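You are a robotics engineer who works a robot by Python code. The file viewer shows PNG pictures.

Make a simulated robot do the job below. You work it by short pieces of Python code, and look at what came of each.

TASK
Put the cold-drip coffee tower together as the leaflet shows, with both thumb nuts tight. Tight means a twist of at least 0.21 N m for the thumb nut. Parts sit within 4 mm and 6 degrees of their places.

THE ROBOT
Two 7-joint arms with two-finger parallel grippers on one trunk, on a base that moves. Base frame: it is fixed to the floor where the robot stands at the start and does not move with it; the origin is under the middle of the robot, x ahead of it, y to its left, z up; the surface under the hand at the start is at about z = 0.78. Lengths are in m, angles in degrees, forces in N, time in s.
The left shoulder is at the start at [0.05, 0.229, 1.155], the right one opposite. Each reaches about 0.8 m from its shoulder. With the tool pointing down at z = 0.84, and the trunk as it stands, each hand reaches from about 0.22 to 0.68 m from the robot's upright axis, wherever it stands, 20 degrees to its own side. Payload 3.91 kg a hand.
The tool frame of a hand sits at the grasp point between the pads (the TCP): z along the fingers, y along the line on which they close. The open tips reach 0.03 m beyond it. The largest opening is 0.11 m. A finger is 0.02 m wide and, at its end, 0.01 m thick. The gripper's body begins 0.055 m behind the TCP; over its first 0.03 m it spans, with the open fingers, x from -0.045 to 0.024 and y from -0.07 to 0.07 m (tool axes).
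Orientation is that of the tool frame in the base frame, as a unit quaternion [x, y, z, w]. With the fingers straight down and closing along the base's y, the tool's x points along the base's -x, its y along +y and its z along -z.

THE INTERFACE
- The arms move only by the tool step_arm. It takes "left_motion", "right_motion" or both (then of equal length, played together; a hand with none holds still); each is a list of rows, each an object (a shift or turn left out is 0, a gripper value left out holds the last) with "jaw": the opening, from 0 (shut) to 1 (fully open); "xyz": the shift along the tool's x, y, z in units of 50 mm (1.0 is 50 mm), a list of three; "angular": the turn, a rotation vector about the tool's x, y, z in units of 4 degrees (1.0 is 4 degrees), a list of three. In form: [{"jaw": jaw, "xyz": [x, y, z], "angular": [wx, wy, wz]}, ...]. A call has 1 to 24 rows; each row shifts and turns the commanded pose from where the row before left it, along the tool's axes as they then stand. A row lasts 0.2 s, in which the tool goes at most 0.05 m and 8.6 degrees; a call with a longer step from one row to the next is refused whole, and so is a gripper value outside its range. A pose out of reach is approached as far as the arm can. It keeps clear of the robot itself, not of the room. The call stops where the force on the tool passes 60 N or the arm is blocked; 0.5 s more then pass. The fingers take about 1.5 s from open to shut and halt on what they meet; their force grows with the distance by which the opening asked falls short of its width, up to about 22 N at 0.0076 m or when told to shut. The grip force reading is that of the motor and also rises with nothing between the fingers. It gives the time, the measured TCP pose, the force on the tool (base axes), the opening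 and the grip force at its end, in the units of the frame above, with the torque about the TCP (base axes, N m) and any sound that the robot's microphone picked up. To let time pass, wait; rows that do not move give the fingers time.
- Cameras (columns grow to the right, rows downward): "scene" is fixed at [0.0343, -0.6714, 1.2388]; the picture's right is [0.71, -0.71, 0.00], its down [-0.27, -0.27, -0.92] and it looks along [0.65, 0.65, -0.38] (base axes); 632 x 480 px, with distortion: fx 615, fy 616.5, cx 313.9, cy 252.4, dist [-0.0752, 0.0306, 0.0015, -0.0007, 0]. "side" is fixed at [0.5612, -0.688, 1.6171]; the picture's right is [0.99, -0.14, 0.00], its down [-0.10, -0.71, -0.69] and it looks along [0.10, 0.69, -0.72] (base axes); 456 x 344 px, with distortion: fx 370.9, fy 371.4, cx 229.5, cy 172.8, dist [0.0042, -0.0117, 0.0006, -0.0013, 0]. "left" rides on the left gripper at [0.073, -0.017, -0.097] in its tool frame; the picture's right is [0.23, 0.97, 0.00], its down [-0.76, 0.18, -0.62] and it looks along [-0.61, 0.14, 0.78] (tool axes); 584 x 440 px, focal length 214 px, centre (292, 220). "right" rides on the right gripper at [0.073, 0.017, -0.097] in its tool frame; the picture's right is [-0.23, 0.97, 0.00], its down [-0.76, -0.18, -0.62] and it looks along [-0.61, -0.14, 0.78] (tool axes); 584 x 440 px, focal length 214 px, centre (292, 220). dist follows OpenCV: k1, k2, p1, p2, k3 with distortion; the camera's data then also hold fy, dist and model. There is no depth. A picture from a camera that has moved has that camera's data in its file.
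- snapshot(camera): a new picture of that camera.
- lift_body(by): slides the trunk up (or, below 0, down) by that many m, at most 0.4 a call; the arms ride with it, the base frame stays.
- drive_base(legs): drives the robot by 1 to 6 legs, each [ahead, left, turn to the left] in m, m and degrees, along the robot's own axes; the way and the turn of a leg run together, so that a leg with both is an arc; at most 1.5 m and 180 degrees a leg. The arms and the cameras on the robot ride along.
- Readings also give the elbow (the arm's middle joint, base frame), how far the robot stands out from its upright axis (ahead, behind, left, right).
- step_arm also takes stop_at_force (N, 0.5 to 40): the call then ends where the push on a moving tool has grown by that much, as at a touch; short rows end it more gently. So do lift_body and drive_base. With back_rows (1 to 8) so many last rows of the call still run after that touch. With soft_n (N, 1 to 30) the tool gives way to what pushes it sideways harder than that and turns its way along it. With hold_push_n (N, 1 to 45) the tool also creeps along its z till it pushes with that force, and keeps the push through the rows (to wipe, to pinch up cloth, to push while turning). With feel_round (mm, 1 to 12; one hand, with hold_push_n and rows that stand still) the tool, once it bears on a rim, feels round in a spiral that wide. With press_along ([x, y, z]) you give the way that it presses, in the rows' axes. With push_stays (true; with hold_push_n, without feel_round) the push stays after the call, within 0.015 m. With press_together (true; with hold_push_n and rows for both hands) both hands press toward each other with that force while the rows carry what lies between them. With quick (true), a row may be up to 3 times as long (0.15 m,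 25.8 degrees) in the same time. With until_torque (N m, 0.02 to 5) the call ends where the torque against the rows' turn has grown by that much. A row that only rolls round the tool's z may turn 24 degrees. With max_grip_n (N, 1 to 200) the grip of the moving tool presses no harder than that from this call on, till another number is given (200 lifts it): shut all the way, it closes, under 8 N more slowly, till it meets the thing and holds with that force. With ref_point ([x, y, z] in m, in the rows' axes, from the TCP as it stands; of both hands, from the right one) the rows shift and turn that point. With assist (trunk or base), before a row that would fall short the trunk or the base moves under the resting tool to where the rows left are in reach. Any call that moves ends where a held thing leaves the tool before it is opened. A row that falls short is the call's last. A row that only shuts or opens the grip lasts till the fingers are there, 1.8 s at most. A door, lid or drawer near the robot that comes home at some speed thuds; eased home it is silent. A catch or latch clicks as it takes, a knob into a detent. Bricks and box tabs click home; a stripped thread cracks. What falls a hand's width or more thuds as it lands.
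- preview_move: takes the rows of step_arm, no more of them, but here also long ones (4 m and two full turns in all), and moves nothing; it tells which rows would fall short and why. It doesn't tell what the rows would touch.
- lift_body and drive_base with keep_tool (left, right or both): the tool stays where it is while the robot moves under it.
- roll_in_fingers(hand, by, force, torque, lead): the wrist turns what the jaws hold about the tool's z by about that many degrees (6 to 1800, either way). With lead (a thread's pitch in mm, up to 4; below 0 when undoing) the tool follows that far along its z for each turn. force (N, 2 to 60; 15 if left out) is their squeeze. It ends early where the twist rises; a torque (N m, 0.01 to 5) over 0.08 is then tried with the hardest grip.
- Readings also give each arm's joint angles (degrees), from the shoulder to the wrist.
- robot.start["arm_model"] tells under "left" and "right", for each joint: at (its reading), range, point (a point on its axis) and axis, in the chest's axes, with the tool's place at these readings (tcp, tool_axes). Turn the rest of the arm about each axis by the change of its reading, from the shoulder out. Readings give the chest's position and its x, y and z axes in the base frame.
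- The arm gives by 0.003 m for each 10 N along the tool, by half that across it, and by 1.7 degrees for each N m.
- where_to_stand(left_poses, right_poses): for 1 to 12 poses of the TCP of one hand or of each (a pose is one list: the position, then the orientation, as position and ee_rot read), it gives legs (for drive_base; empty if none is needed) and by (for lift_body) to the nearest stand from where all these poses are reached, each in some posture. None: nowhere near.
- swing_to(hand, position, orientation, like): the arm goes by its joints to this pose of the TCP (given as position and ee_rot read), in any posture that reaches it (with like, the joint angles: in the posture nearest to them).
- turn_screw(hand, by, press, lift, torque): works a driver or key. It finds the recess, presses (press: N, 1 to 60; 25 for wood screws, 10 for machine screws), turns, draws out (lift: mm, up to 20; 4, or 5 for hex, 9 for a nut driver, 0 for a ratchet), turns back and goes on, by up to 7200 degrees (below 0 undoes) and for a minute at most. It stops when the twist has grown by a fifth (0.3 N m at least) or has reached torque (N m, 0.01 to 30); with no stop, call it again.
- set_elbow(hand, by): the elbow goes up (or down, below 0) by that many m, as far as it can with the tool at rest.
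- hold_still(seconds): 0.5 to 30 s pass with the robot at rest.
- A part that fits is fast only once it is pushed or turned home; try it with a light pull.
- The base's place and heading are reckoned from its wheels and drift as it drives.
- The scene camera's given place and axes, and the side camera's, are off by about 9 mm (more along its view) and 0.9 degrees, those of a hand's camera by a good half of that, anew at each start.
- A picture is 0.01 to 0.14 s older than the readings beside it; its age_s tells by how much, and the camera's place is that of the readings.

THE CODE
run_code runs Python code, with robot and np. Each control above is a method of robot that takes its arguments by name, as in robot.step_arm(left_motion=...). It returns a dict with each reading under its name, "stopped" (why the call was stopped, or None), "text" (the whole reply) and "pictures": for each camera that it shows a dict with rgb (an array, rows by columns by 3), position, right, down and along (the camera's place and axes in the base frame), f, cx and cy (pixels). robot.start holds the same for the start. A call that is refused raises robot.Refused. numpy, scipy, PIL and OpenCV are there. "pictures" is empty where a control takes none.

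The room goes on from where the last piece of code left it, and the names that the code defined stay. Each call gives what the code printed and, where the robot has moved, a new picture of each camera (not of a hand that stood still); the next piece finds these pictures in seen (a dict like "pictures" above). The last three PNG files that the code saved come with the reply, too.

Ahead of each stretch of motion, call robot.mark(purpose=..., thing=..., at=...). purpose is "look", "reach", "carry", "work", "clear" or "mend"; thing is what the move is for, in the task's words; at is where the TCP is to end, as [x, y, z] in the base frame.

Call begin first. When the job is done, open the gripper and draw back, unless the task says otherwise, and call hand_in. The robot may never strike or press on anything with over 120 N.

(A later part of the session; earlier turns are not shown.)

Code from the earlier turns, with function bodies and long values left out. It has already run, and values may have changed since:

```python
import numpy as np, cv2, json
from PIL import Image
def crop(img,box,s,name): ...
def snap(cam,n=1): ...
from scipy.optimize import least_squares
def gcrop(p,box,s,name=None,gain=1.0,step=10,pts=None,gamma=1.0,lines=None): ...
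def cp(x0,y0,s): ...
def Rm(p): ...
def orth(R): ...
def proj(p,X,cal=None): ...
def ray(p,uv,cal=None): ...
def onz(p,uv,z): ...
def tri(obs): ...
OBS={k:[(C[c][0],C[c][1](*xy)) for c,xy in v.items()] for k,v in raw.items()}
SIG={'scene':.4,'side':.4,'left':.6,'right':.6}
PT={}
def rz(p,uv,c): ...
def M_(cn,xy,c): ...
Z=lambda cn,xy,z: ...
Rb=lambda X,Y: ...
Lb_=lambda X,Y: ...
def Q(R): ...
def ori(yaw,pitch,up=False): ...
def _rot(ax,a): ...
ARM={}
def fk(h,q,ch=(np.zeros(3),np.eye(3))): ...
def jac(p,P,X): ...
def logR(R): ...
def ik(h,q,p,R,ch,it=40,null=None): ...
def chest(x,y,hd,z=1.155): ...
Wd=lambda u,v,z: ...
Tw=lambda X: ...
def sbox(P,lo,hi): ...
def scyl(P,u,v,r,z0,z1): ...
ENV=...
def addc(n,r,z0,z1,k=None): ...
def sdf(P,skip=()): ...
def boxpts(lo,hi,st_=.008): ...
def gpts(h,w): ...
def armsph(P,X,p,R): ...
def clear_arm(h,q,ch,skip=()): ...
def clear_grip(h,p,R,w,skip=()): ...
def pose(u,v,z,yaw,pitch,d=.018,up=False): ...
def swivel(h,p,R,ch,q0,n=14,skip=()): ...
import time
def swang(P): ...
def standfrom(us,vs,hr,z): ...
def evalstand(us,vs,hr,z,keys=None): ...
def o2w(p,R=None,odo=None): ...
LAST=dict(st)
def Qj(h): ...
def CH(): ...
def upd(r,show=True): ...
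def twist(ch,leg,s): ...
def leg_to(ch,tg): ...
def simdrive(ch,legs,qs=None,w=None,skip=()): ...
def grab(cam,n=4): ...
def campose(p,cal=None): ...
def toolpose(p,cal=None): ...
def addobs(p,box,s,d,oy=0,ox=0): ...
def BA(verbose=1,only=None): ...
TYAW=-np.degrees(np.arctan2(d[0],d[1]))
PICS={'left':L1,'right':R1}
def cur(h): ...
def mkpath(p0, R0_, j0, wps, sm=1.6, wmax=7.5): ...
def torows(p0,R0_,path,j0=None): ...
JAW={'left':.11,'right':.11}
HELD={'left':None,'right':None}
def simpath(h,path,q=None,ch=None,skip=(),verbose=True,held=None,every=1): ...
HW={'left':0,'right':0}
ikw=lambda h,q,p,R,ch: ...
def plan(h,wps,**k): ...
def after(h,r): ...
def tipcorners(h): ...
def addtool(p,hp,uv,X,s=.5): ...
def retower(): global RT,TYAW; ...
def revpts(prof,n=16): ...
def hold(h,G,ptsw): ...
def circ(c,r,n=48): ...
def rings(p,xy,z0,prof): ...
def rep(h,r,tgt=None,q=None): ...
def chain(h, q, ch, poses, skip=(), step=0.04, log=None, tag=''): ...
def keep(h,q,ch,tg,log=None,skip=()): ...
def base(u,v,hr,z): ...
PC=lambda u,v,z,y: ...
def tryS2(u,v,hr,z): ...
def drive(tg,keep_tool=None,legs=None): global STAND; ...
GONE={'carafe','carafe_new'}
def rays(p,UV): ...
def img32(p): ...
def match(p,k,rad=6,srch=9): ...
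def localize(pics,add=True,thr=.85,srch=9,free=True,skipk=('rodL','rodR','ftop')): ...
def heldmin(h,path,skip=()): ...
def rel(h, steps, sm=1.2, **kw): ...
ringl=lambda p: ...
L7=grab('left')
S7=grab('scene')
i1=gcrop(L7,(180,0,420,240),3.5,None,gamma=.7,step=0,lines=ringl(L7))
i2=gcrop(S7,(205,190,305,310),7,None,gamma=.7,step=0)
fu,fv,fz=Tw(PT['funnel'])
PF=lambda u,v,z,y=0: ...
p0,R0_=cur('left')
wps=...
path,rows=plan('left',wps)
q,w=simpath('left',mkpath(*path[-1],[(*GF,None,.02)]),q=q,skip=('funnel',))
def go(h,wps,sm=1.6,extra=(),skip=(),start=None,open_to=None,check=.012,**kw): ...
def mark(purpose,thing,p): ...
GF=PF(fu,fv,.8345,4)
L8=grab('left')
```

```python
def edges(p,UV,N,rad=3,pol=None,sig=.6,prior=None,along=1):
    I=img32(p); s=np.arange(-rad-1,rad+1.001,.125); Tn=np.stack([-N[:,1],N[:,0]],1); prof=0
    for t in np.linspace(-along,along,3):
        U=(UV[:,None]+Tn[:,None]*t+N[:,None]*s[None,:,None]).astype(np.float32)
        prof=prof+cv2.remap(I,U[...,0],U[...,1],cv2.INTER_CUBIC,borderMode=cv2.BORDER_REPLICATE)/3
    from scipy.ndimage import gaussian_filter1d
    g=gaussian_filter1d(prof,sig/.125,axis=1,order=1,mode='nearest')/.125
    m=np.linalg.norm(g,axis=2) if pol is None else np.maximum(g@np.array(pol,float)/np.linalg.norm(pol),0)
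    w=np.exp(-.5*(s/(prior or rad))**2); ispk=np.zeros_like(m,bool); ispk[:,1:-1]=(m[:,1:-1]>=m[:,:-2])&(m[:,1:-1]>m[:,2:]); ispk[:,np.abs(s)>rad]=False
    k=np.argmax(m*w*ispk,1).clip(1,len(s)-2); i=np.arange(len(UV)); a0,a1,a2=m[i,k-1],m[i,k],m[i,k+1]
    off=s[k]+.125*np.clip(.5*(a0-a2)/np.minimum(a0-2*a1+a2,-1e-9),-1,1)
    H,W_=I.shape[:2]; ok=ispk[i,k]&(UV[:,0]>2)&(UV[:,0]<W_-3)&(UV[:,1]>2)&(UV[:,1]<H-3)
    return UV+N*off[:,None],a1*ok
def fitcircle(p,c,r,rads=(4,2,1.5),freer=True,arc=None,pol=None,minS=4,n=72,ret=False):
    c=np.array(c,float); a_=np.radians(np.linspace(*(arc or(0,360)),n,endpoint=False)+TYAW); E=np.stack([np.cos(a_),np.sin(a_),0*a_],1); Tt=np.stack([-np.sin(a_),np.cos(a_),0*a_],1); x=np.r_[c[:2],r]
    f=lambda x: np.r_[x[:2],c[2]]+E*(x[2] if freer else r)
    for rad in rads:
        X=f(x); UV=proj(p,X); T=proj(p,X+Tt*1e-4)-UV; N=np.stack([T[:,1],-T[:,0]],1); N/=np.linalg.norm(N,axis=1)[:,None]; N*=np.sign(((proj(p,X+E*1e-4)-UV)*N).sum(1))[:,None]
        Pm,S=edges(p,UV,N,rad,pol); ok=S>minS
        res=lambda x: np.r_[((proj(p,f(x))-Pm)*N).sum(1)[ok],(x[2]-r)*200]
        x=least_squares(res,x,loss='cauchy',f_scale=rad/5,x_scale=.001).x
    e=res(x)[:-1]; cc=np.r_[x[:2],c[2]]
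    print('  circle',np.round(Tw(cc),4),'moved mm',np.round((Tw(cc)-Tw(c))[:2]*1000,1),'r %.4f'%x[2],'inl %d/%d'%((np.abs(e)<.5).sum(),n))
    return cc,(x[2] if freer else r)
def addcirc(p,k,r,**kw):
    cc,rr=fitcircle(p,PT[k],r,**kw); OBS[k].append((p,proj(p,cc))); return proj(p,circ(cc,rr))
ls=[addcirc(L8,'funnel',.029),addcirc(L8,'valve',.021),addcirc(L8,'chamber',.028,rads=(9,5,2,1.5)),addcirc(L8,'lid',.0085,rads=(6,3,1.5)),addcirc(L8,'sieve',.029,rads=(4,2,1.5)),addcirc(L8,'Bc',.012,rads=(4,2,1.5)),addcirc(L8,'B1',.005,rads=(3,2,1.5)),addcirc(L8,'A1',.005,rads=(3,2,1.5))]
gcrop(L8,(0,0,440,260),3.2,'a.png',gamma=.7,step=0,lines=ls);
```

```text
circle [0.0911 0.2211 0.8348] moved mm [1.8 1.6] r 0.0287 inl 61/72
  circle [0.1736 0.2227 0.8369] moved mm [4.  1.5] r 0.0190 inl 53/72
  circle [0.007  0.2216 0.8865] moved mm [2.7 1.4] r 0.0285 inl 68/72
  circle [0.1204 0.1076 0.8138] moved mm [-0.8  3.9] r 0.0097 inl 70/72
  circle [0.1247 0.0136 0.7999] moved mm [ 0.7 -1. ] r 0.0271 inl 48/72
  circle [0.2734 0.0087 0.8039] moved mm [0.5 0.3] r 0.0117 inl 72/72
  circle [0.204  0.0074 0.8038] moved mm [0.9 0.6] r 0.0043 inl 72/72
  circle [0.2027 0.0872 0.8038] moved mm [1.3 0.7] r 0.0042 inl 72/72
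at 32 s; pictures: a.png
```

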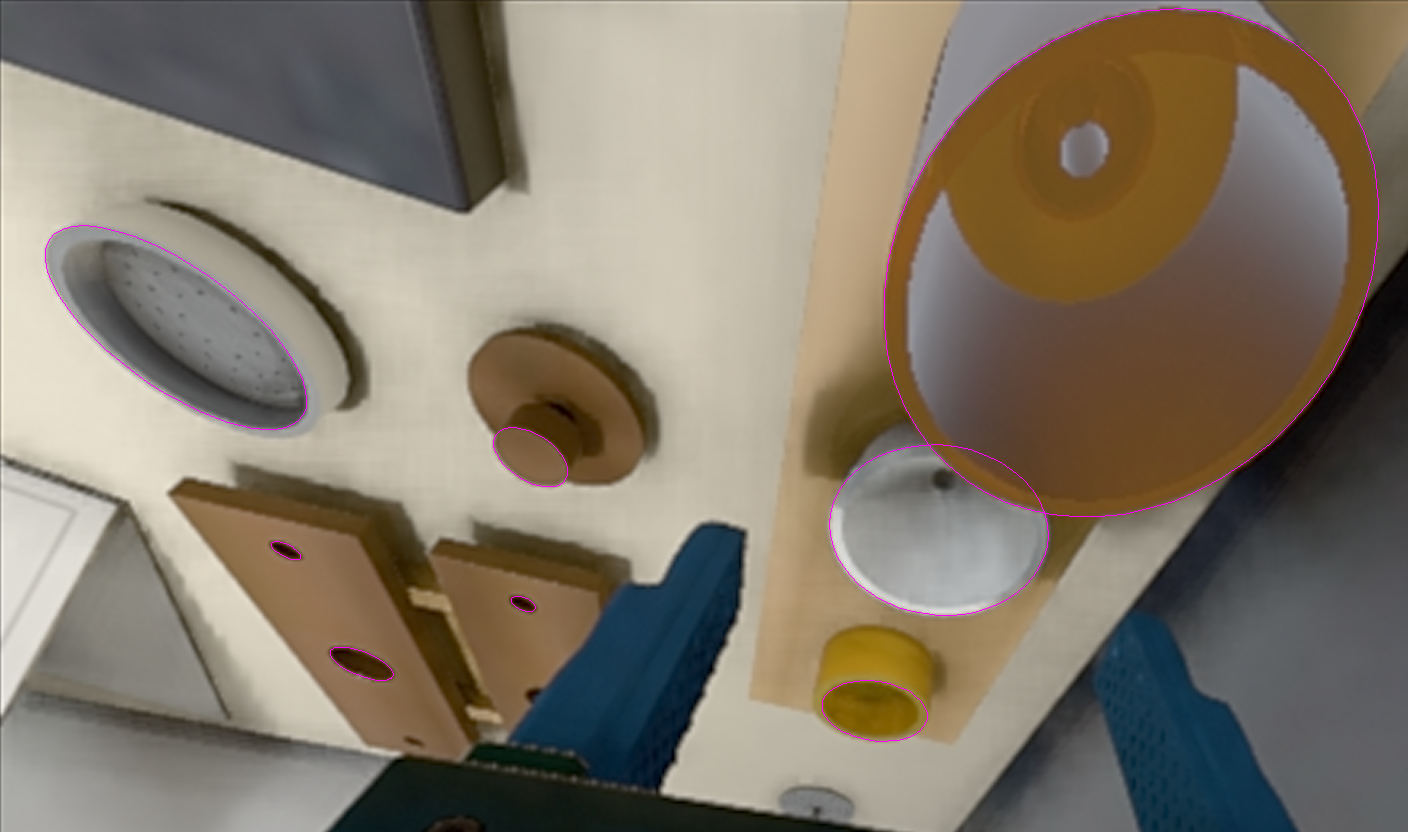

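```python
OBS['valve'].pop(); OBS['sieve'].pop()
addobs(L7,(385,150),7,dict(funnel=(533,361),valve=(203,451)))
addobs(L8,(0,0),3.2,dict(sieve=(187,331),valve=(872,705)))
SIG['left']=.5
print(BA(only=['funnel','valve','chamber','lid','sieve','rodL','rodR','rodLb','TFL','ftop','Bc','B1','B2','A1','br1','br2']))
retower(); print(L8['err'],L7['err'])
```

```text
scene [ -3.6991  -0.4127 -18.7848] [ 0.7505 -0.1606 -0.1279]
side [-4.5275 -2.8897 -7.5644] [-0.0646  0.2749  0.237 ]
left [ 0.0259  1.5725 -3.9971] [ 0.3887 -0.0932 -0.1778]
right [-0.8127 -1.3627  0.9786] [0.3603 0.3247 0.0258]
odo {0: array([0., 0., 0.]), 1: array([-0.0037,  0.004 , -0.0121]), 2: array([-0.0029,  0.0011, -0.0014])}
funnel [0.0906 0.221  0.8337] sd [1.5 1.3 1.2] maxres 0.4
valve [0.1705 0.2212 0.8363] sd [1.5 1.4 1.2] maxres 0.9
chamber [0.006  0.2213 0.886 ] sd [1.4 1.3 1.3] maxres 1.5
lid [0.1227 0.1058 0.8111] sd [1.4 1.3 1.3] maxres 0.9
sieve [0.1236 0.0139 0.7998] sd [1.4 1.3 1.1] maxres 1.8
rodL [0.0006 0.0707 1.1001] sd [1.2 1.3 1. ] maxres 0.3
rodR [ 0.0005 -0.0701  1.1002] sd [1.2 1.2 1. ] maxres 0.2
rodLb [0.0008 0.0708 0.8035] sd [1.3 1.3 1.4] maxres 0.7
TFL [-0.1573  0.3113  0.7788] sd [1.6 1.9 1.5] maxres 0.7
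ftop [0.3718 0.2243 0.8346] sd [2.7 2.6 2. ] maxres 0.7
Bc [0.2739 0.0084 0.8035] sd [1.6 1.5 1.1] maxres 0.3
B1 [0.2042 0.007  0.8033] sd [1.5 1.4 1.1] maxres 0.2
B2 [0.3437 0.0094 0.8032] sd [1.7 1.6 1.2] maxres 0.2
A1 [0.2026 0.0869 0.8033] sd [1.5 1.4 1.1] maxres 0.2
br1 [ 0.0153 -0.2108  0.9308] sd [1.2 1.2 1.1] maxres 0.6
br2 [ 0.0178 -0.3304  0.9306] sd [1.4 1.3 1.2] maxres 0.5
63.087970676232075
[0.6207 0.0723 0.    ] -9.353072741548822 0.1408072028117555
[-0.0003 -0.      0.     -0.0003 -0.0002  0.0005] [ 0.0001  0.     -0.0001 -0.0001  0.0002  0.0001]
at 32 s; pictures: none, as the robot has not moved
```

```python
fu,fv,fz=Tw(PT['funnel']); GF=PF(fu,fv,.834,4)
r=go('left',[(*GF,.072,.018)],extra=[{'jaw':0.0}],max_grip_n=14,skip=('funnel',))
Gf=cur('left'); ENV.pop('funnel'); GONE.add('funnel')
PFUN=[(.029,0),(.025,-.019),(.008,-.04),(.006,-.054)]
HELD['left']=hold('left',Gf,revpts(PFUN)+Wd(fu,fv,.834))
wps=[(*PF(fu,fv,.885,4),None,.02),(*PF(.05,.17,.975,2),None,.04),(*PF(-.045,.145,.985,0),None,.04),(*PF(-.066,.07,.985,0),None,.035),(*PF(-.05,0,.98,0),None,.03),(*PF(0,0,.972,0),None,.02)]
path,rows=plan('left',wps); q,w=simpath('left',path)
```

```text
stopped: None | t 34.5 | at [0.0835 0.22   0.8526] miss [-0.8 -0.4  0.4] deg [ 0.19 -0.12 -0.11]
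 q [ 70.9  37.6 -95.2  46.   89.6 -50.3   2.8] sim [ 71.  37. -96.  45.  91. -50.   2.] sw 10 clear 0.044 chamber chest z 1.2356
 F [ 0.5  0.9 -0.3] T [ 0.01  0.03 -0.02] w 0.0567 gf 12.9 {}
 1 [0.084 0.22  0.859] [ 72  38 -95  47  89 -51   3] sw   9 el [-0.25  0.19  1.15] arm 0.049 partition body 0.020 chamber fing 0.011 rack held -0.016 rack  
 2 [0.084 0.22  0.876] [ 73  40 -95  50  89 -53   5] sw   9 el [-0.25  0.2   1.16] arm 0.049 partition body 0.035 chamber fing 0.029 rack held -0.012 rack  
 3 [0.084 0.22  0.896] [ 76  41 -96  53  88 -55   6] sw   8 el [-0.26  0.2   1.17] arm 0.049 partition body 0.047 partition fing 0.043 chamber held 0.008 rack  
 4 [0.076 0.21  0.922] [ 79  45 -96  61  87 -57  11] sw   8 el [-0.27  0.22  1.19] arm 0.052 partition body 0.057 partition fing 0.041 chamber held 0.024 chamber  
 5 [0.062 0.192 0.953] [ 82  49 -97  71  85 -60  16] sw   7 el [-0.28  0.23  1.2 ] arm 0.044 partition body 0.059 rodL fing 0.043 chamber held 0.030 chamber  
 6 [0.046 0.175 0.982] [ 86  52 -97  80  83 -64  21] sw   6 el [-0.3   0.24  1.22] arm 0.041 partition body 0.041 rodL fing 0.059 rodL held 0.037 chamber  
 7 [0.017 0.163 0.996] [ 88  57 -97  89  82 -65  25] sw   5 el [-0.32  0.25  1.23] arm 0.042 partition body 0.030 rodL fing 0.044 rodL held 0.044 chamber  
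 8 [-0.02   0.153  1.   ] [ 88  63 -98 100  79 -66  29] sw   5 el [-0.35  0.27  1.23] arm 0.047 partition body 0.024 rodL fing 0.038 rodL held 0.051 rodL  
 9 [-0.049  0.136  1.003] [ 89  67 -98 108  77 -67  34] sw   5 el [-0.37  0.27  1.23] arm 0.057 partition body 0.038 rodL fing 0.037 rodL held 0.046 rodL  
10 [-0.061  0.106  1.003] [ 89  66 -98 114  75 -68  40] sw   4 el [-0.37  0.27  1.23] arm 0.063 rodL body 0.031 rodL fing 0.039 rodL held 0.033 rodL  
11 [-0.068  0.074  1.003] [ 89  63 -98 117  73 -70  47] sw   4 el [-0.35  0.27  1.23] arm 0.063 partition body 0.037 rodL fing 0.051 rodL held 0.030 rodL  
12 [-0.066  0.045  1.001] [ 88  59 -98 119  71 -71  52] sw   4 el [-0.33  0.26  1.23] arm 0.050 partition body 0.035 rodL fing 0.044 rodL held 0.032 rodL  
13 [-0.059  0.017  0.999] [ 88  54 -98 118  70 -72  57] sw   4 el [-0.31  0.24  1.23] arm 0.042 partition body 0.035 rodL fing 0.039 rodL held 0.036 carafe_n  
14 [-0.047  0.001  0.997] [ 88  50 -98 116  70 -72  59] sw   4 el [-0.29  0.23  1.22] arm 0.042 partition body 0.038 rodL fing 0.038 rodL held 0.025 carafe_n  
15 [-0.029  0.     0.994] [ 87  48 -98 111  70 -72  57] sw   4 el [-0.28  0.23  1.22] arm 0.045 partition body 0.021 rodL fing 0.029 rodL held 0.018 carafe_n  
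16 [-0.011  0.     0.991] [ 87  45 -98 107  71 -71  55] sw   4 el [-0.27  0.22  1.22] arm 0.043 rodR body 0.009 rodL fing 0.024 rodL held 0.015 carafe_n  
17 [-0.006  0.     0.99 ] [ 87  45 -98 106  71 -71  54] sw   4 el [-0.26  0.22  1.22] arm 0.040 rodR body 0.008 rodL fing 0.022 rodL held 0.015 carafe_n
at 35 s; pictures: scene, left, side
```

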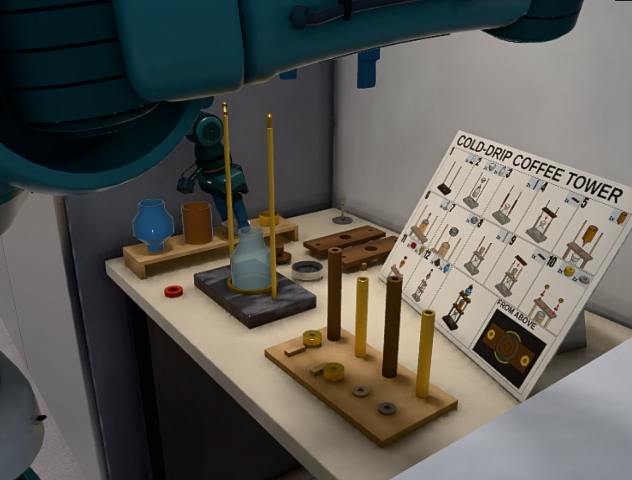

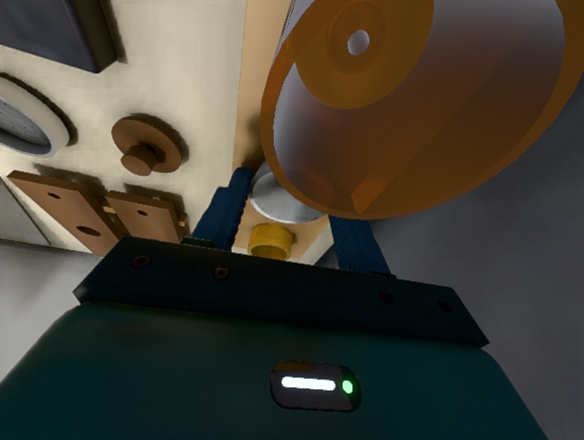

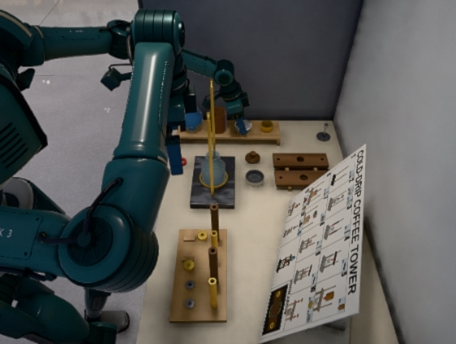

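```python
mark('carry','funnel',PF(0,0,.93,0)[0])
wps[-1]=(*PF(0.0005,-.0005,.972,0),None,.018)
r=go('left',wps)
L9=grab('left'); PICS['left']=L9; S9=grab('scene'); D9=grab('side')
ringl=lambda p: rings(p,Wd(.001,-.001,0),.8035,[(.021,.099)])+rings(p,Wd(.001,-.001,0),.972,[(.029,0),(.006,-.045)])
i1=gcrop(L9,(180,0,420,240),3.5,None,gamma=.7,step=0,lines=ringl(L9)); i2=gcrop(S9,(205,150,305,270),7,None,gamma=.7,step=0,lines=ringl(S9))
Image.fromarray(np.hstack([i1,i2])).save('a.png'); gcrop(D9,(180,110,250,190),10,'b.png',gamma=.7,step=0,lines=ringl(D9));
```

```text
stopped: None | t 38.4 | at [-0.0034  0.0004  0.9911] miss [1.6 0.9 0.9] deg [-0.35  0.01  0.1 ]
 q [ 88.3  44.6 -99.2 105.2  72.3 -69.5  54.1] sim [ 87.  45. -98. 105.  71. -71.  54.] sw 6 clear 0.038 rodL chest z 1.235
 F [0.2 0.  0.6] T [-0.02  0.06  0.01] w 0.0567 gf 12.9 {}
at 38 s; pictures: scene, left, side, a.png, b.png
```

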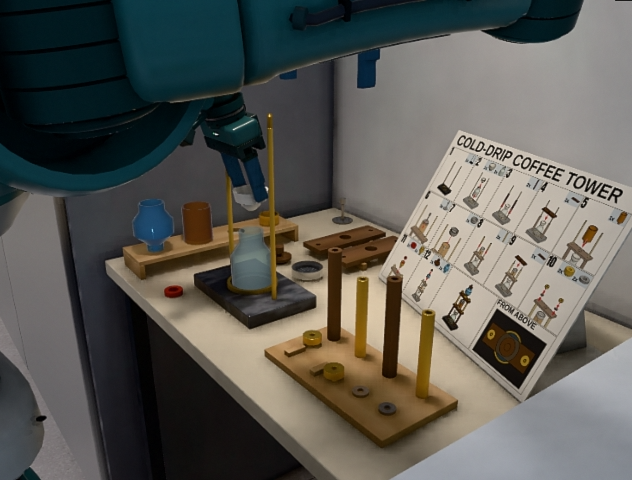

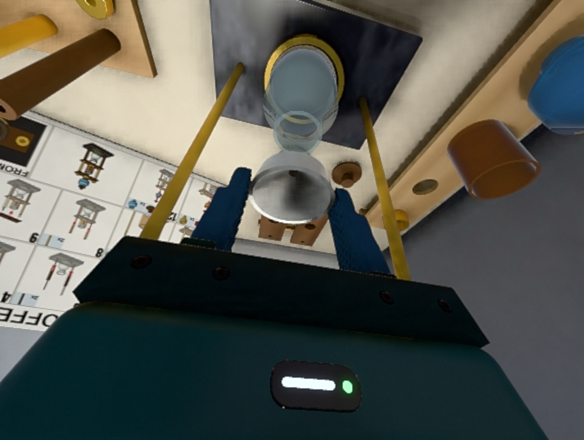

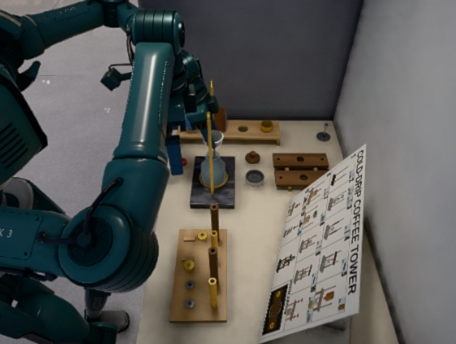

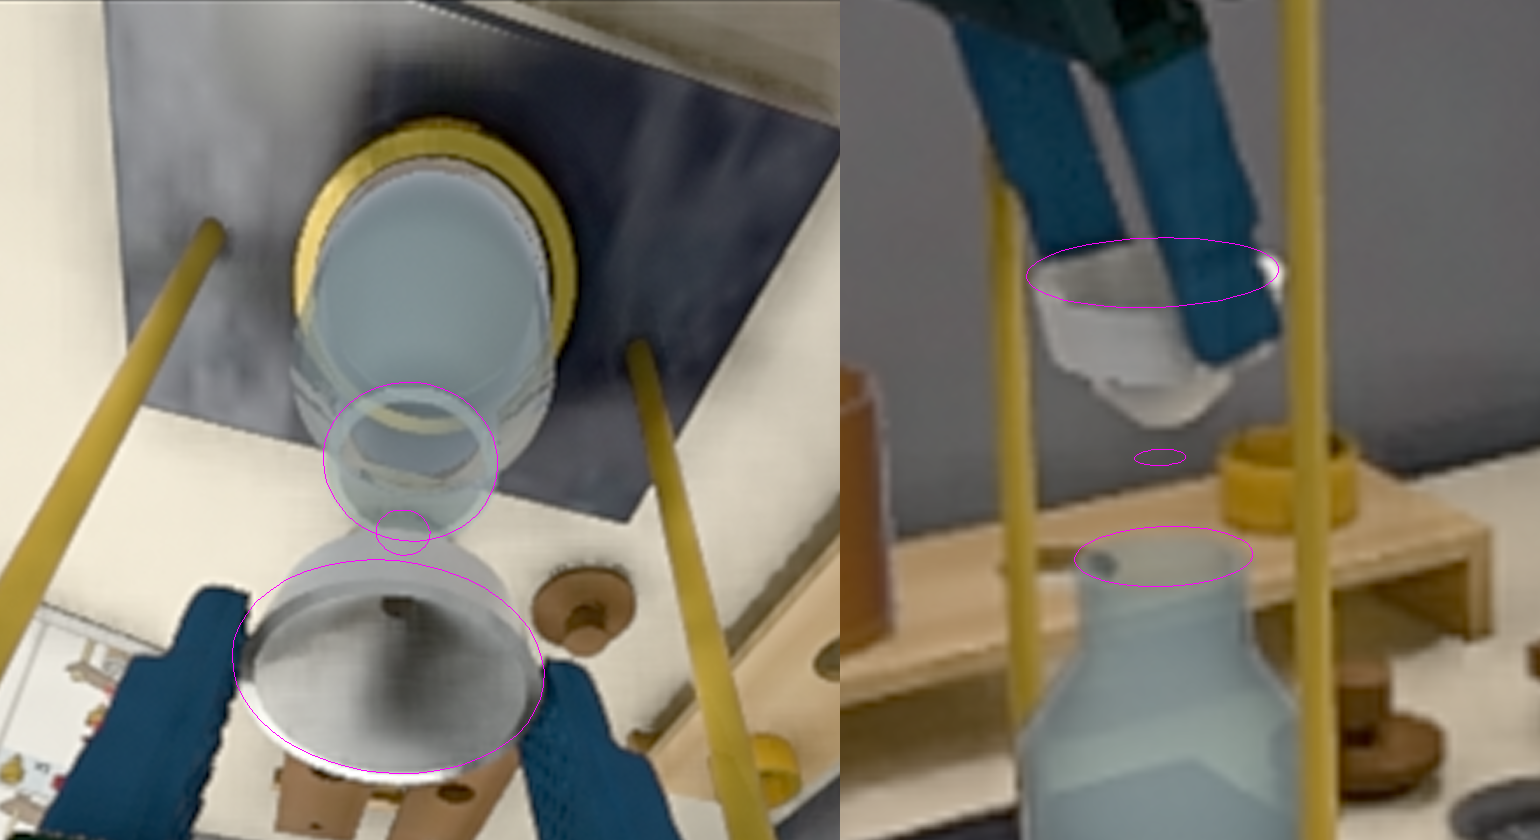

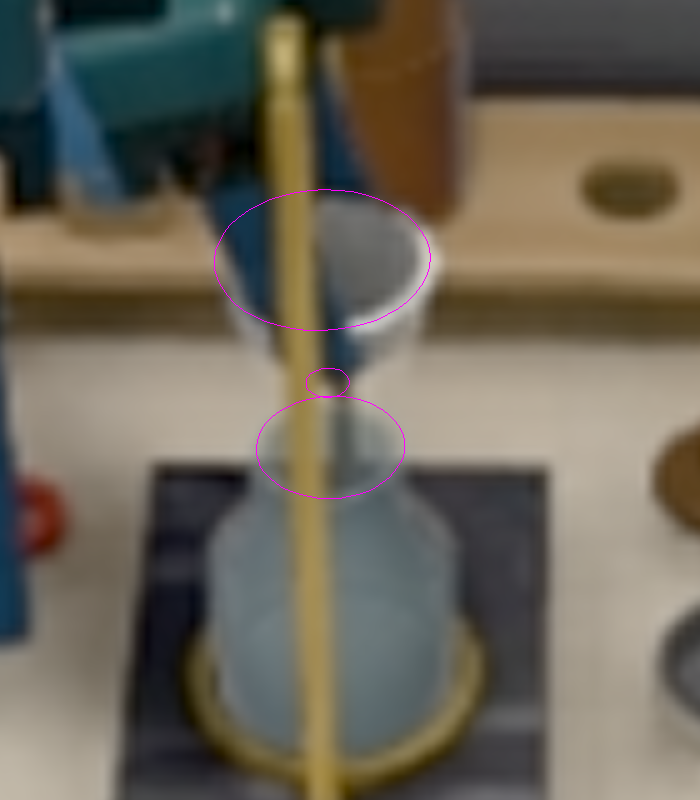

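```python
r=rel('left',[(-.0018,-.0007,-.025,.008),(0,0,-.018,.005),(0,0,-.011,.003)],stop_at_force=4)
L9=grab('left'); PICS['left']=L9; S9=grab('scene')
ringl=lambda p: rings(p,Wd(.001,-.001,0),.9225,[(.029,0)])
i1=gcrop(L9,(180,0,420,240),3.5,None,gamma=.7,step=0,lines=ringl(L9)); i2=gcrop(S9,(205,170,305,290),7,None,gamma=.7,step=0,lines=ringl(S9))
Image.fromarray(np.hstack([i1,i2])).save('a.png')
```

```text
stopped: stopped in row 12 (left hand): the force on the tool changed by as much as was asked; the commanded pose now lies on the row's line, as far along as the tool got | t 41.9 | at [-0.0055 -0.0015  0.9393] miss [-0.3 -1.2  2.3] deg [0.02 0.03 0.  ]
 q [  83.6   43.2 -102.5  103.1   67.   -64.3   56.1] sim [  83.   43. -102.  103.   67.  -64.   56.] sw 7 clear 0.036 rodL chest z 1.2341
 F [0.2 0.1 0.8] T [ 0.04 -0.   -0.02] w 0.0567 gf 13.4 {'stopped in row 12 (left hand)': "the force on the tool changed by as much as was asked; the commanded pose now lies on the row's line, as far along as the tool got"}
at 42 s; pictures: scene, left, side, a.png
```

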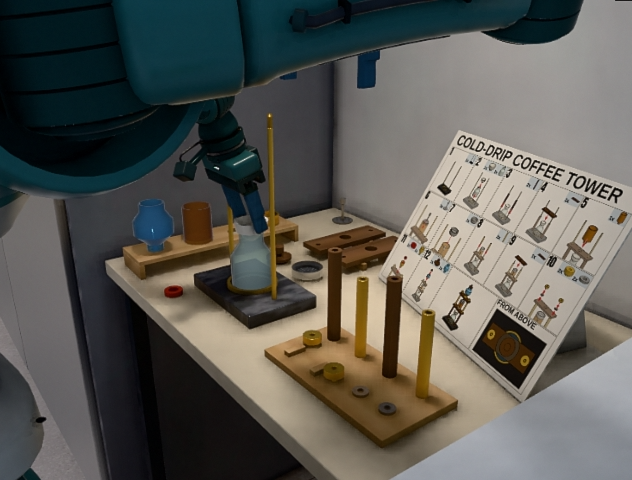

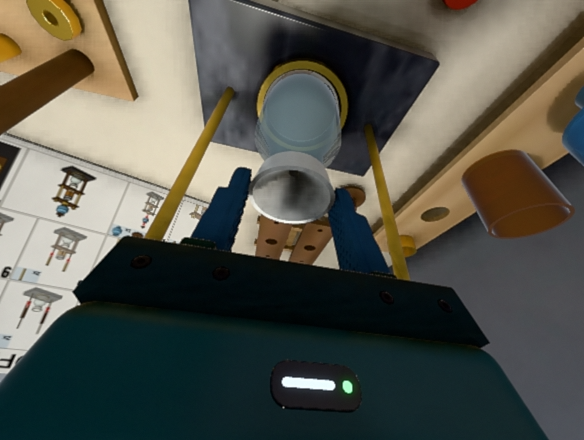

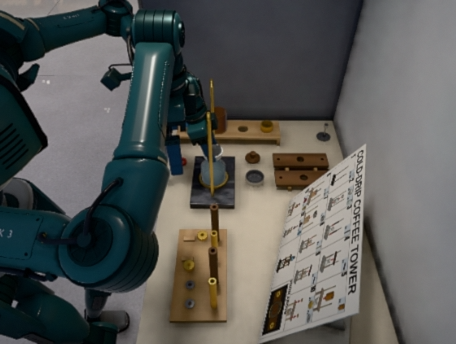

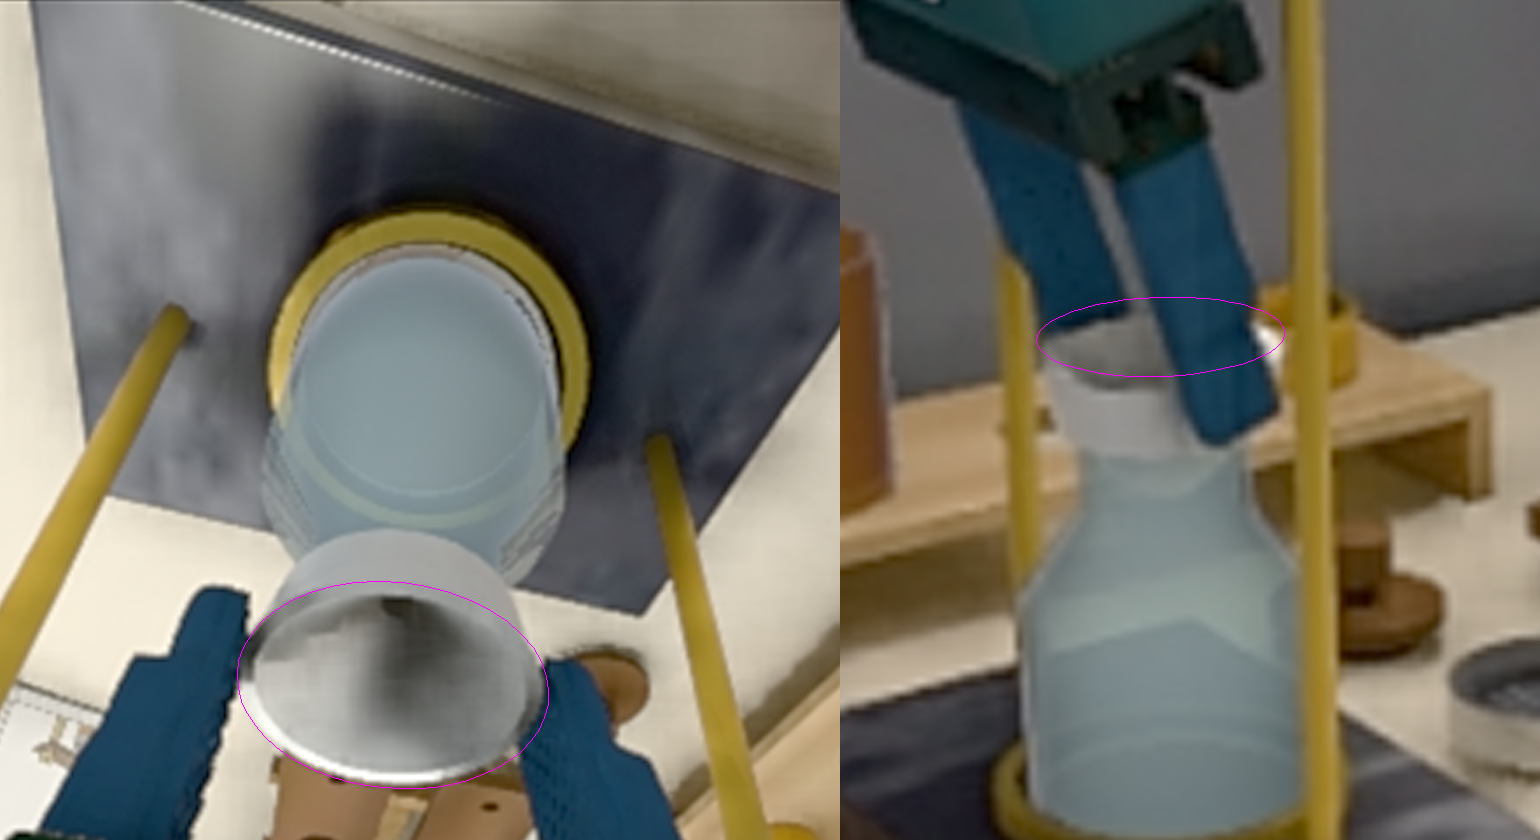

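```python
ENV['funnel']=('c',0,0,.03,.9,.921); HELD['left']=None
chn=CH(); u1,v1,_=Tw(PT['br1']); u2,v2,_=Tw(PT['br2'])
for pit,zg,up in[(25,.862,False),(35,.865,False),(15,.862,False)]:
    PS=lambda u,v,z,y: pose(u,v,z,y,pit,.012,up)
    log=[]; q=Qj('right'); dzs=zg-.7905
    for (uu,vv,rv,yw,nm) in[(u1,v1,.0704,10,'br1'),(u2,v2,-.0704,5,'br2')]:
        q,*_=chain('right',q,chn,[PS(uu-.07,vv,zg+.06,5),PS(uu,vv,zg,5)],log=log,tag='pick'); log.append(str(np.round(q).astype(int))+str(clear_grip('right',*PS(uu,vv,zg,5),.045,(nm,))))
        q,*_=chain('right',q,chn,[PS(uu,vv,1.0,5),PS(0,rv-.06,1.12+dzs,yw),PS(0,rv,1.11+dzs,yw)],log=log,tag='top'); log.append(str(np.round(q).astype(int))+str(np.round(Tw(fk('right',q,chn)[2][3]),2)))
        q,*_=chain('right',q,chn,[PS(0,rv,.8035+dzs,yw)],log=log,tag='down'); log.append(str(np.round(q).astype(int))+str(clear_grip('right',*PS(0,rv,.8035+dzs,yw),.03,('rodL','rodR')))+'\n')
        q,*_=chain('right',q,chn,[PS(-.07,rv,.83+dzs,yw)],log=log,tag='back')
    print(pit,' '.join(log))
```

```text
25 pick[49 self|0 j5|sw145] [  82   -3 -142   97 -163   88  -35][(0.0379, 'bs1'), (0.0165, 'bs1')] top[40 self|0 j2|E72|sw-177] [  92  -23  -85   65 -154   97  -89][-0.12 -0.29  1.25] down[21 self|0 j5|E120|sw177] [  67  -23 -114   57 -164   67  -71][(0.0108, 'funnel'), (0.0075, 'carafe')]
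 back[34 self|0 j5|E57|sw-179] pick[33 self|0 j3|E30|sw139] [  87   10 -147  110 -164   89  -32][(0.0378, 'bs2'), (0.016, 'bs1')] top[47 self|0 j3|sw138] [ 123  -11 -111   96 -121   86  -62][-0.13 -0.36  1.39] down[47 self|0 j2|sw148] [  79  -23 -137   73 -150   83  -45][(0.0283, 'funnel'), (0.0091, 'carafe')]
 back[45 self|0 j2|sw159]
35 pick[60 br1|0 j5|sw161] [  79    8 -128  100 -163   83  -51][(0.0311, 'bs1'), (0.0164, 'bs1')] top[42 self|2 j2|E84|sw158] [ 109  -21  -98   62 -120   86  -82][-0.13 -0.3   1.32] down[5 self|0 j5|E56|sw-172] [  63  -23 -105   54 -164   67  -80][(0.0099, 'funnel'), (0.0097, 'carafe')]
 back[29 self|0 j5|E42|sw-169] pick[43 self|0 j3|E12|sw138] [  92   15 -147  114 -164   78  -36][(0.031, 'bs2'), (0.0151, 'bs1')] top[44 self|0 j3|sw137] [ 126  -10 -110   93 -108   79  -69][-0.14 -0.36  1.41] down[46 self|0 j2|sw142] [  87  -23 -137   76 -137   73  -46][(0.0241, 'funnel'), (0.0092, 'carafe')]
 back[50 self|0 j2|sw152]
15 pick[39 self|0 j3|E7|sw141] [  80   -8 -147   93 -164   96  -30][(0.0177, 'table'), (0.0168, 'bs1')] top[37 self|0 j5|E28|sw-152] [  73  -22  -75   72 -164   95 -104][-0.13 -0.3   1.16] down[32 self|0 j5|E78|sw178] [  66  -23 -113   55 -164   71  -74][(0.0176, 'funnel'), (0.0056, 'carafe')]
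 back[33 self|0 j5|E81|sw-176] pick[25 self|0 j5|E48|sw143] [  83    7 -146  106 -164   99  -31][(0.0177, 'table'), (0.0164, 'bs2')] top[47 self|0 j3|E16|sw139] [ 120  -13 -113   98 -132   93  -58][-0.13 -0.34  1.38] down[39 self|0 j2|sw153] [  72  -23 -138   68 -162   90  -45][(0.0307, 'table'), (0.0092, 'carafe')]
 back[38 self|0 j5|sw164]
at 42 s; pictures: none, as the robot has not moved
```

```python
rng=np.random.default_rng(0)
def postures(h,p,R,ch,n=60,sep=25):
    lo,hi=ARM[h]['rng'].T; out=[]
    for i in range(n):
        q,e=ik(h,lo+(hi-lo)*(.15+.7*rng.random(7)),p,R,ch,50)
        if e<1e-3 and np.minimum(q-lo,hi-q).min()>5 and clear_arm(h,q,ch)[0]>.02 and all(np.abs(q-o).max()>sep for o in out): out.append(q)
    return out
def spjob(q,chn,pit,zg,up,ywL=10,ywR=5,ywp=5,order=None):
    PS=lambda u,v,z,y: pose(u,v,z,y,pit,.012,up); dzs=zg-.7905; log=[]; W=[]
    for (uu,vv,rv,yw) in order or [(u1,v1,.0704,ywL),(u2,v2,-.0704,ywR)]:
        for tag,ps in(('pick',[PS(uu-.07,vv,zg+.04,ywp),PS(uu,vv,zg,ywp)]),('top',[PS(uu,vv,1.0,ywp),PS(0,rv-.06,1.12+dzs,yw),PS(0,rv,1.11+dzs,yw)]),('down',[PS(0,rv,.8035+dzs,yw)]),('back',[PS(-.07,rv,.83+dzs,yw)])):
            q,c,m,e=chain('right',q,chn,ps,log=log,tag=tag,step=.06); W.append((c,m,e))
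    W=np.array(W); return W[:,0].min(),W[:,1].min(),W[:,2].max(),' '.join(log)
t0=time.time()
for z in(1.235,1.19):
  c=(chn[0]*[1,1,0]+[0,0,z],chn[1])
  for pit,zg,up in[(25,.865,False),(25,.875,True)]:
    out=[]
    for q in postures('right',*pose(u1-.07,v1,zg+.04,5,pit,.012,up),c,40):
        out.append((q,)+spjob(q,c,pit,zg,up))
    out.sort(key=lambda o:-(min(o[1],.04)*500+min(o[2],20)-o[3]*5000))
    print(z,pit,'up',up,len(out))
    for o in out[:3]: print('  ',np.round(o[0]).astype(int),o[4])
print(time.time()-t0)
```

```text
1.235 25 up False 0
1.235 25 up True 3
   [  88   -7 -139  113 -155  101  150] pick[50 self|3 j3|sw140] top[34 self|0 j2|E69|sw-175] down[20 self|0 j5|E52|sw177] back[36 self|0 j5|E55|sw-178] pick[34 self|0 j5|E29|sw140] top[45 self|0 j3|sw138] down[47 self|0 j2|sw148] back[47 self|0 j2|sw158]
   [  85   -3 -136  113   20 -104  -36] pick[49 self|7 j3|sw147] top[42 self|0 j2|E74|sw179] down[-4 self|0 j2|E78|sw-141] back[-16 self|0 j2|E88|sw-133] pick[8 coun|12 j2|sw-158] top[18 self|0 j2|sw-119] down[-4 self|3 j2|sw-118] back[-28 self|13 j2|sw-114]
   [  45   18  -98  113  -22 -103  -83] pick[42 coun|12 j6|sw-157] top[45 self|0 j2|E75|sw161] down[-5 self|0 j2|E91|sw-138] back[-17 self|0 j2|E85|sw-133] pick[8 self|12 j2|sw-158] top[19 self|0 j6|sw-120] down[-3 self|4 j2|sw-119] back[-27 self|13 j2|sw-114]
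1.19 25 up False 2
   [  99  -11 -140  118 -146   98  -25] pick[50 self|0 j3|sw132] top[17 self|1 j2|E75|sw159] down[38 self|0 j5|E44|sw178] back[38 self|0 j5|E48|sw-177] pick[32 self|0 j5|E22|sw139] top[41 self|0 j5|sw136] down[43 self|0 j2|sw144] back[51 self|0 j2|sw155]
   [  76    8 -121  118    8 -110  125] pick[48 self|5 j6|sw167] top[51 self|2 j2|E88|sw-179] down[0 self|0 j2|E95|sw-135] back[-6 self|0 j2|E92|sw-136] pick[-19 coun|10 j4|sw-159] top[23 coun|0 j6|sw-175] down[61 self|5 j6|sw-175] back[53 self|8 j6|sw-171]
1.19 25 up True 2
   [  89    0 -130  119   22 -106  -40] pick[49 self|8 j6|sw151] top[36 self|1 j2|E83|sw155] down[-2 self|0 j2|E85|sw-132] back[-8 self|0 j2|E94|sw-133] pick[-25 coun|8 j4|sw-156] top[16 coun|0 j6|sw-177] down[63 self|5 j6|sw-177] back[56 self|7 j6|sw-173]
   [ 103  -14 -140  119 -143   96  158] pick[50 self|1 j3|sw131] top[15 self|1 j2|E77|sw156] down[39 self|0 j5|E123|sw178] back[39 self|0 j5|E47|sw-177] pick[32 self|0 j5|E22|sw140] top[43 self|0 j5|sw138] down[45 self|0 j2|sw143] back[51 self|0 j2|sw154]
7.6830220222473145
at 42 s; pictures: none, as the robot has not moved
```

```python
def otherhand(h,q,ch):
    o='right' if h=='left' else 'left'; p,R,P,X=fk(o,Qj(o),ch); S=armsph(P,X,p,R); G_=np.vstack(gpts(o,LAST[o+'_gripper_width']))[::5]@R.T+p; A_=np.vstack([S,np.c_[G_,0*G_[:,0]]])
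    p,R,P,X=fk(h,q,ch); S=armsph(P,X,p,R); G_=np.vstack(gpts(h,.05))[::5]
    if HELD[h] is not None: G_=np.vstack([G_,HELD[h][::3]])
    G_=G_@R.T+p; B_=np.vstack([S,np.c_[G_,0*G_[:,0]]])
    return (np.linalg.norm(A_[:,None,:3]-B_[None,:,:3],axis=2)-A_[:,None,3]-B_[None,:,3]).min()
for pit,zg,ywp,ywL,ywR in[(30,.862,-10,-5,-8),(35,.862,-15,-5,-10),(25,.862,-15,0,-10)]:
    PS=lambda u,v,z,y: pose(u,v,z,y,pit,.012); dzs=zg-.7905; log=[]; q=Qj('left')
    q,*_=chain('left',q,chn,[PF(-.03,0,.96,0),pose(-.08,-.06,.97,-5,55)],log=log,tag='out')
    for (uu,vv,rv,yw,nm) in[(u1,v1,.0704,ywL,'br1'),(u2,v2,-.0704,ywR,'br2')]:
        q,*_=chain('left',q,chn,[PS(uu-.07,vv,zg+.03,ywp),PS(uu,vv,zg,ywp)],log=log,tag='pick'); log.append(str(np.round(q).astype(int))+str(clear_grip('left',*PS(uu,vv,zg,ywp),.045,(nm,)))+'\n')
        q,*_=chain('left',q,chn,[PS(uu,vv,.92,ywp),PS(-.04,-.12,1.02,ywp),PS(-.02,rv-.02,1.12+dzs,yw),PS(0,rv,1.11+dzs,yw)],log=log,tag='top'); log.append(str(np.round(q).astype(int))+' other %.3f'%otherhand('left',q,chn))
        q,*_=chain('left',q,chn,[PS(0,rv,.8035+dzs,yw)],log=log,tag='down'); log.append(str(np.round(q).astype(int))+str(clear_grip('left',*PS(0,rv,.8035+dzs,yw),.03,('rodL','rodR')))+'\n')
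        q,*_=chain('left',q,chn,[PS(-.07,rv,.83+dzs,yw)],log=log,tag='back')
    print(pit,' '.join(log))
```

```text
30 out[43 part|9 j4|sw4] pick[56 part|11 j4|sw-3] [  62   17 -111   98   -9  -65  101][(0.0495, 'bs1'), (0.0196, 'bs1')]
 top[42 part|5 j4|sw0] [106  73 -98 127  54 -50  54] other 0.217 down[68 part|16 j4|sw13] [  58   60 -101  106  -21  -35  103][(0.025, 'funnel'), (0.0092, 'carafe')]
 back[85 part|22 j4|sw16] pick[45 self|19 j4|sw-24] [ 49  -2 -99  82 -12 -67  89][(0.0264, 'bs1'), (0.0128, 'bs1')]
 top[43 part|6 j4|sw-9] [ 83  48 -72 132  41 -75  65] other 0.079 down[43 part|11 j4|sw-10] [ 46  43 -89 110 -15 -51  86][(0.0116, 'funnel'), (0.0089, 'carafe')]
 back[78 part|18 j4|sw-10]
35 out[43 part|9 j4|sw4] pick[55 part|11 j4|sw-1] [  64   19 -109   99   -2  -58   95][(0.0504, 'bs1'), (0.0184, 'bs1')]
 top[43 part|7 j4|sw0] [108  71 -98 125  62 -53  50] other 0.216 down[63 part|17 j4|sw13] [  62   60 -103  107   -8  -34   94][(0.0223, 'funnel'), (0.0092, 'carafe')]
 back[80 part|21 j4|sw15] pick[58 part|18 j4|sw-19] [  54    0 -100   84   -2  -63   85][(0.0187, 'bs1'), (0.0115, 'bs1')]
 top[44 part|8 j4|sw-6] [ 90  49 -76 129  51 -73  63] other 0.080 down[43 part|13 j4|sw-6] [ 52  44 -93 111  -5 -50  82][(0.0077, 'funnel'), (0.0092, 'carafe')]
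 back[68 part|17 j4|sw-6]
25 out[43 part|9 j4|sw4] pick[55 part|10 j4|sw-3] [  60   19 -111   98  -19  -59  103][(0.0437, 'table'), (0.0184, 'bs1')]
 top[42 part|4 j4|sw1] [105  73 -99 131  40 -52  67] other 0.212 down[61 part|13 j4|sw15] [  60   58 -107  106  -30  -44  114][(0.0224, 'funnel'), (0.0094, 'carafe')]
 back[74 part|22 j4|sw18] pick[46 self|20 j4|sw-18] [  52    0 -104   83  -17  -63   95][(0.0255, 'bs1'), (0.0115, 'bs1')]
 top[43 part|5 j4|sw-2] [ 91  52 -84 134  35 -66  72] other 0.083 down[42 part|9 j4|sw-3] [ 51  44 -98 109 -25 -50  98][(0.0108, 'funnel'), (0.0075, 'carafe')]
 back[71 part|19 j4|sw-3]
at 42 s; pictures: none, as the robot has not moved
```

```python
SPIT=32
PS=lambda u,v,z,y: pose(u,v,z,y,SPIT,.012)
p0,R0_=cur('left'); GS=PS(u1,v1,.862,-8)
wps=[(p0-R0_[:,2]*.035,R0_,None,.022),(*pose(-.06,-.02,.97,-2,66),.06,.035),(*pose(-.07,-.13,.93,-6,45),.05,.045),(GS[0]-GS[1][:,2]*.05,GS[1],.046,.035)]
path=mkpath(p0,R0_,.072,wps); q,w=simpath('left',path)
```

```text
1 [-0.007 -0.002  0.945] [  84   44 -102  104   68  -65   56] sw   7 el [-0.26  0.21  1.21] arm 0.037 rodL body 0.007 rodR fing 0.004 funnel   
 2 [-0.014 -0.002  0.963] [  86   45 -102  107   69  -67   56] sw   6 el [-0.27  0.22  1.21] arm 0.044 rodR body 0.009 rodR fing 0.012 funnel   
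 3 [-0.032 -0.007  0.977] [  87   48 -101  113   66  -68   60] sw   6 el [-0.28  0.22  1.22] arm 0.047 partition body 0.025 rodR fing 0.019 rodR   
 4 [-0.059 -0.021  0.982] [  87   50 -102  122   58  -68   67] sw   5 el [-0.29  0.23  1.22] arm 0.044 partition body 0.041 rodR fing 0.036 rodR   
 5 [-0.072 -0.049  0.975] [  84   48 -104  128   46  -69   76] sw   4 el [-0.28  0.23  1.21] arm 0.047 partition body 0.057 rodR fing 0.037 funnel   
 6 [-0.077 -0.086  0.96 ] [  79   43 -105  130   31  -71   85] sw   2 el [-0.26  0.21  1.18] arm 0.059 partition body 0.068 rodR fing 0.044 funnel   
 7 [-0.079 -0.121  0.945] [  73   36 -107  129   17  -75   92] sw   0 el [-0.24  0.18  1.15] arm 0.079 partition body 0.081 rodR fing 0.046 rodR   
 8 [-0.07  -0.149  0.93 ] [  69   31 -109  125    8  -77   95] sw  -2 el [-0.23  0.16  1.13] arm 0.087 self body 0.087 rodR fing 0.054 rodR   
 9 [-0.055 -0.174  0.914] [  66   25 -110  118    1  -76   97] sw  -3 el [-0.22  0.13  1.11] arm 0.091 self body 0.084 rodR fing 0.034 br1   
10 [-0.042 -0.196  0.9  ] [  64   21 -111  112   -4  -75  100] sw  -5 el [-0.21  0.11  1.1 ] arm 0.095 self body 0.079 br1 fing 0.023 br1   
11 [-0.037 -0.204  0.895] [  63   19 -111  110   -6  -75  100] sw  -5 el [-0.21  0.1   1.09] arm 0.096 self body 0.073 br1 fing 0.024 br1
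at 42 s; pictures: none, as the robot has not moved
```

```python
mark('reach','brown spacer',GS[0])
r=go('left',wps,open_to=.072)
def cyl_lines(p,c,r,z0,z1,ax=(0,0),n=2):
    o,_=campose(p); c=np.array(c[:2]); out=[]
    for s in(-1,1):
        zs=np.linspace(z0,z1,n); C_=np.c_[c[0]+ax[0]*(zs-z0),c[1]+ax[1]*(zs-z0),zs]; d=C_[:,:2]-o[:2]; L=np.linalg.norm(d,axis=1)[:,None]; d/=L; nn=np.c_[d[:,1],-d[:,0]]*s
        out.append(C_+np.c_[r*(nn*np.sqrt(1-(r/L)**2)-d*r/L),0*zs])
    return out
LA=grab('left'); PICS['left']=LA; SA=grab('scene')
ls=[proj(LA,X) for k,rr in(('br1',.0095),('bs1',.0075),('br2',.0095),('bs2',.0075)) for X in cyl_lines(LA,PT[k],rr,.7905,PT[k][2])]+[proj(LA,X) for k in('rodL','rodR') for X in cyl_lines(LA,PT[k],.004,.8035,1.0)]
gcrop(LA,(0,0,584,300),2.5,'a.png',gamma=.7,step=0,lines=ls); gcrop(SA,(205,190,305,310),7,'b.png',gamma=.7,step=0);
```

```text
stopped: None | t 45.1 | at [-0.0382 -0.2029  0.894 ] miss [-1.   0.8 -0.9] deg [-0.11  0.15 -0.13]
 q [  62.1   19.6 -109.9  109.8   -6.4  -74.4   99.3] sim [  63.   19. -111.  110.   -6.  -75.  100.] sw -7 clear 0.096 self chest z 1.2344
 F [-0.   0.8 -0.4] T [0.02 0.01 0.  ] w 0.0463 gf 0.1 {}
at 45 s; pictures: scene, left, side, a.png, b.png
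```

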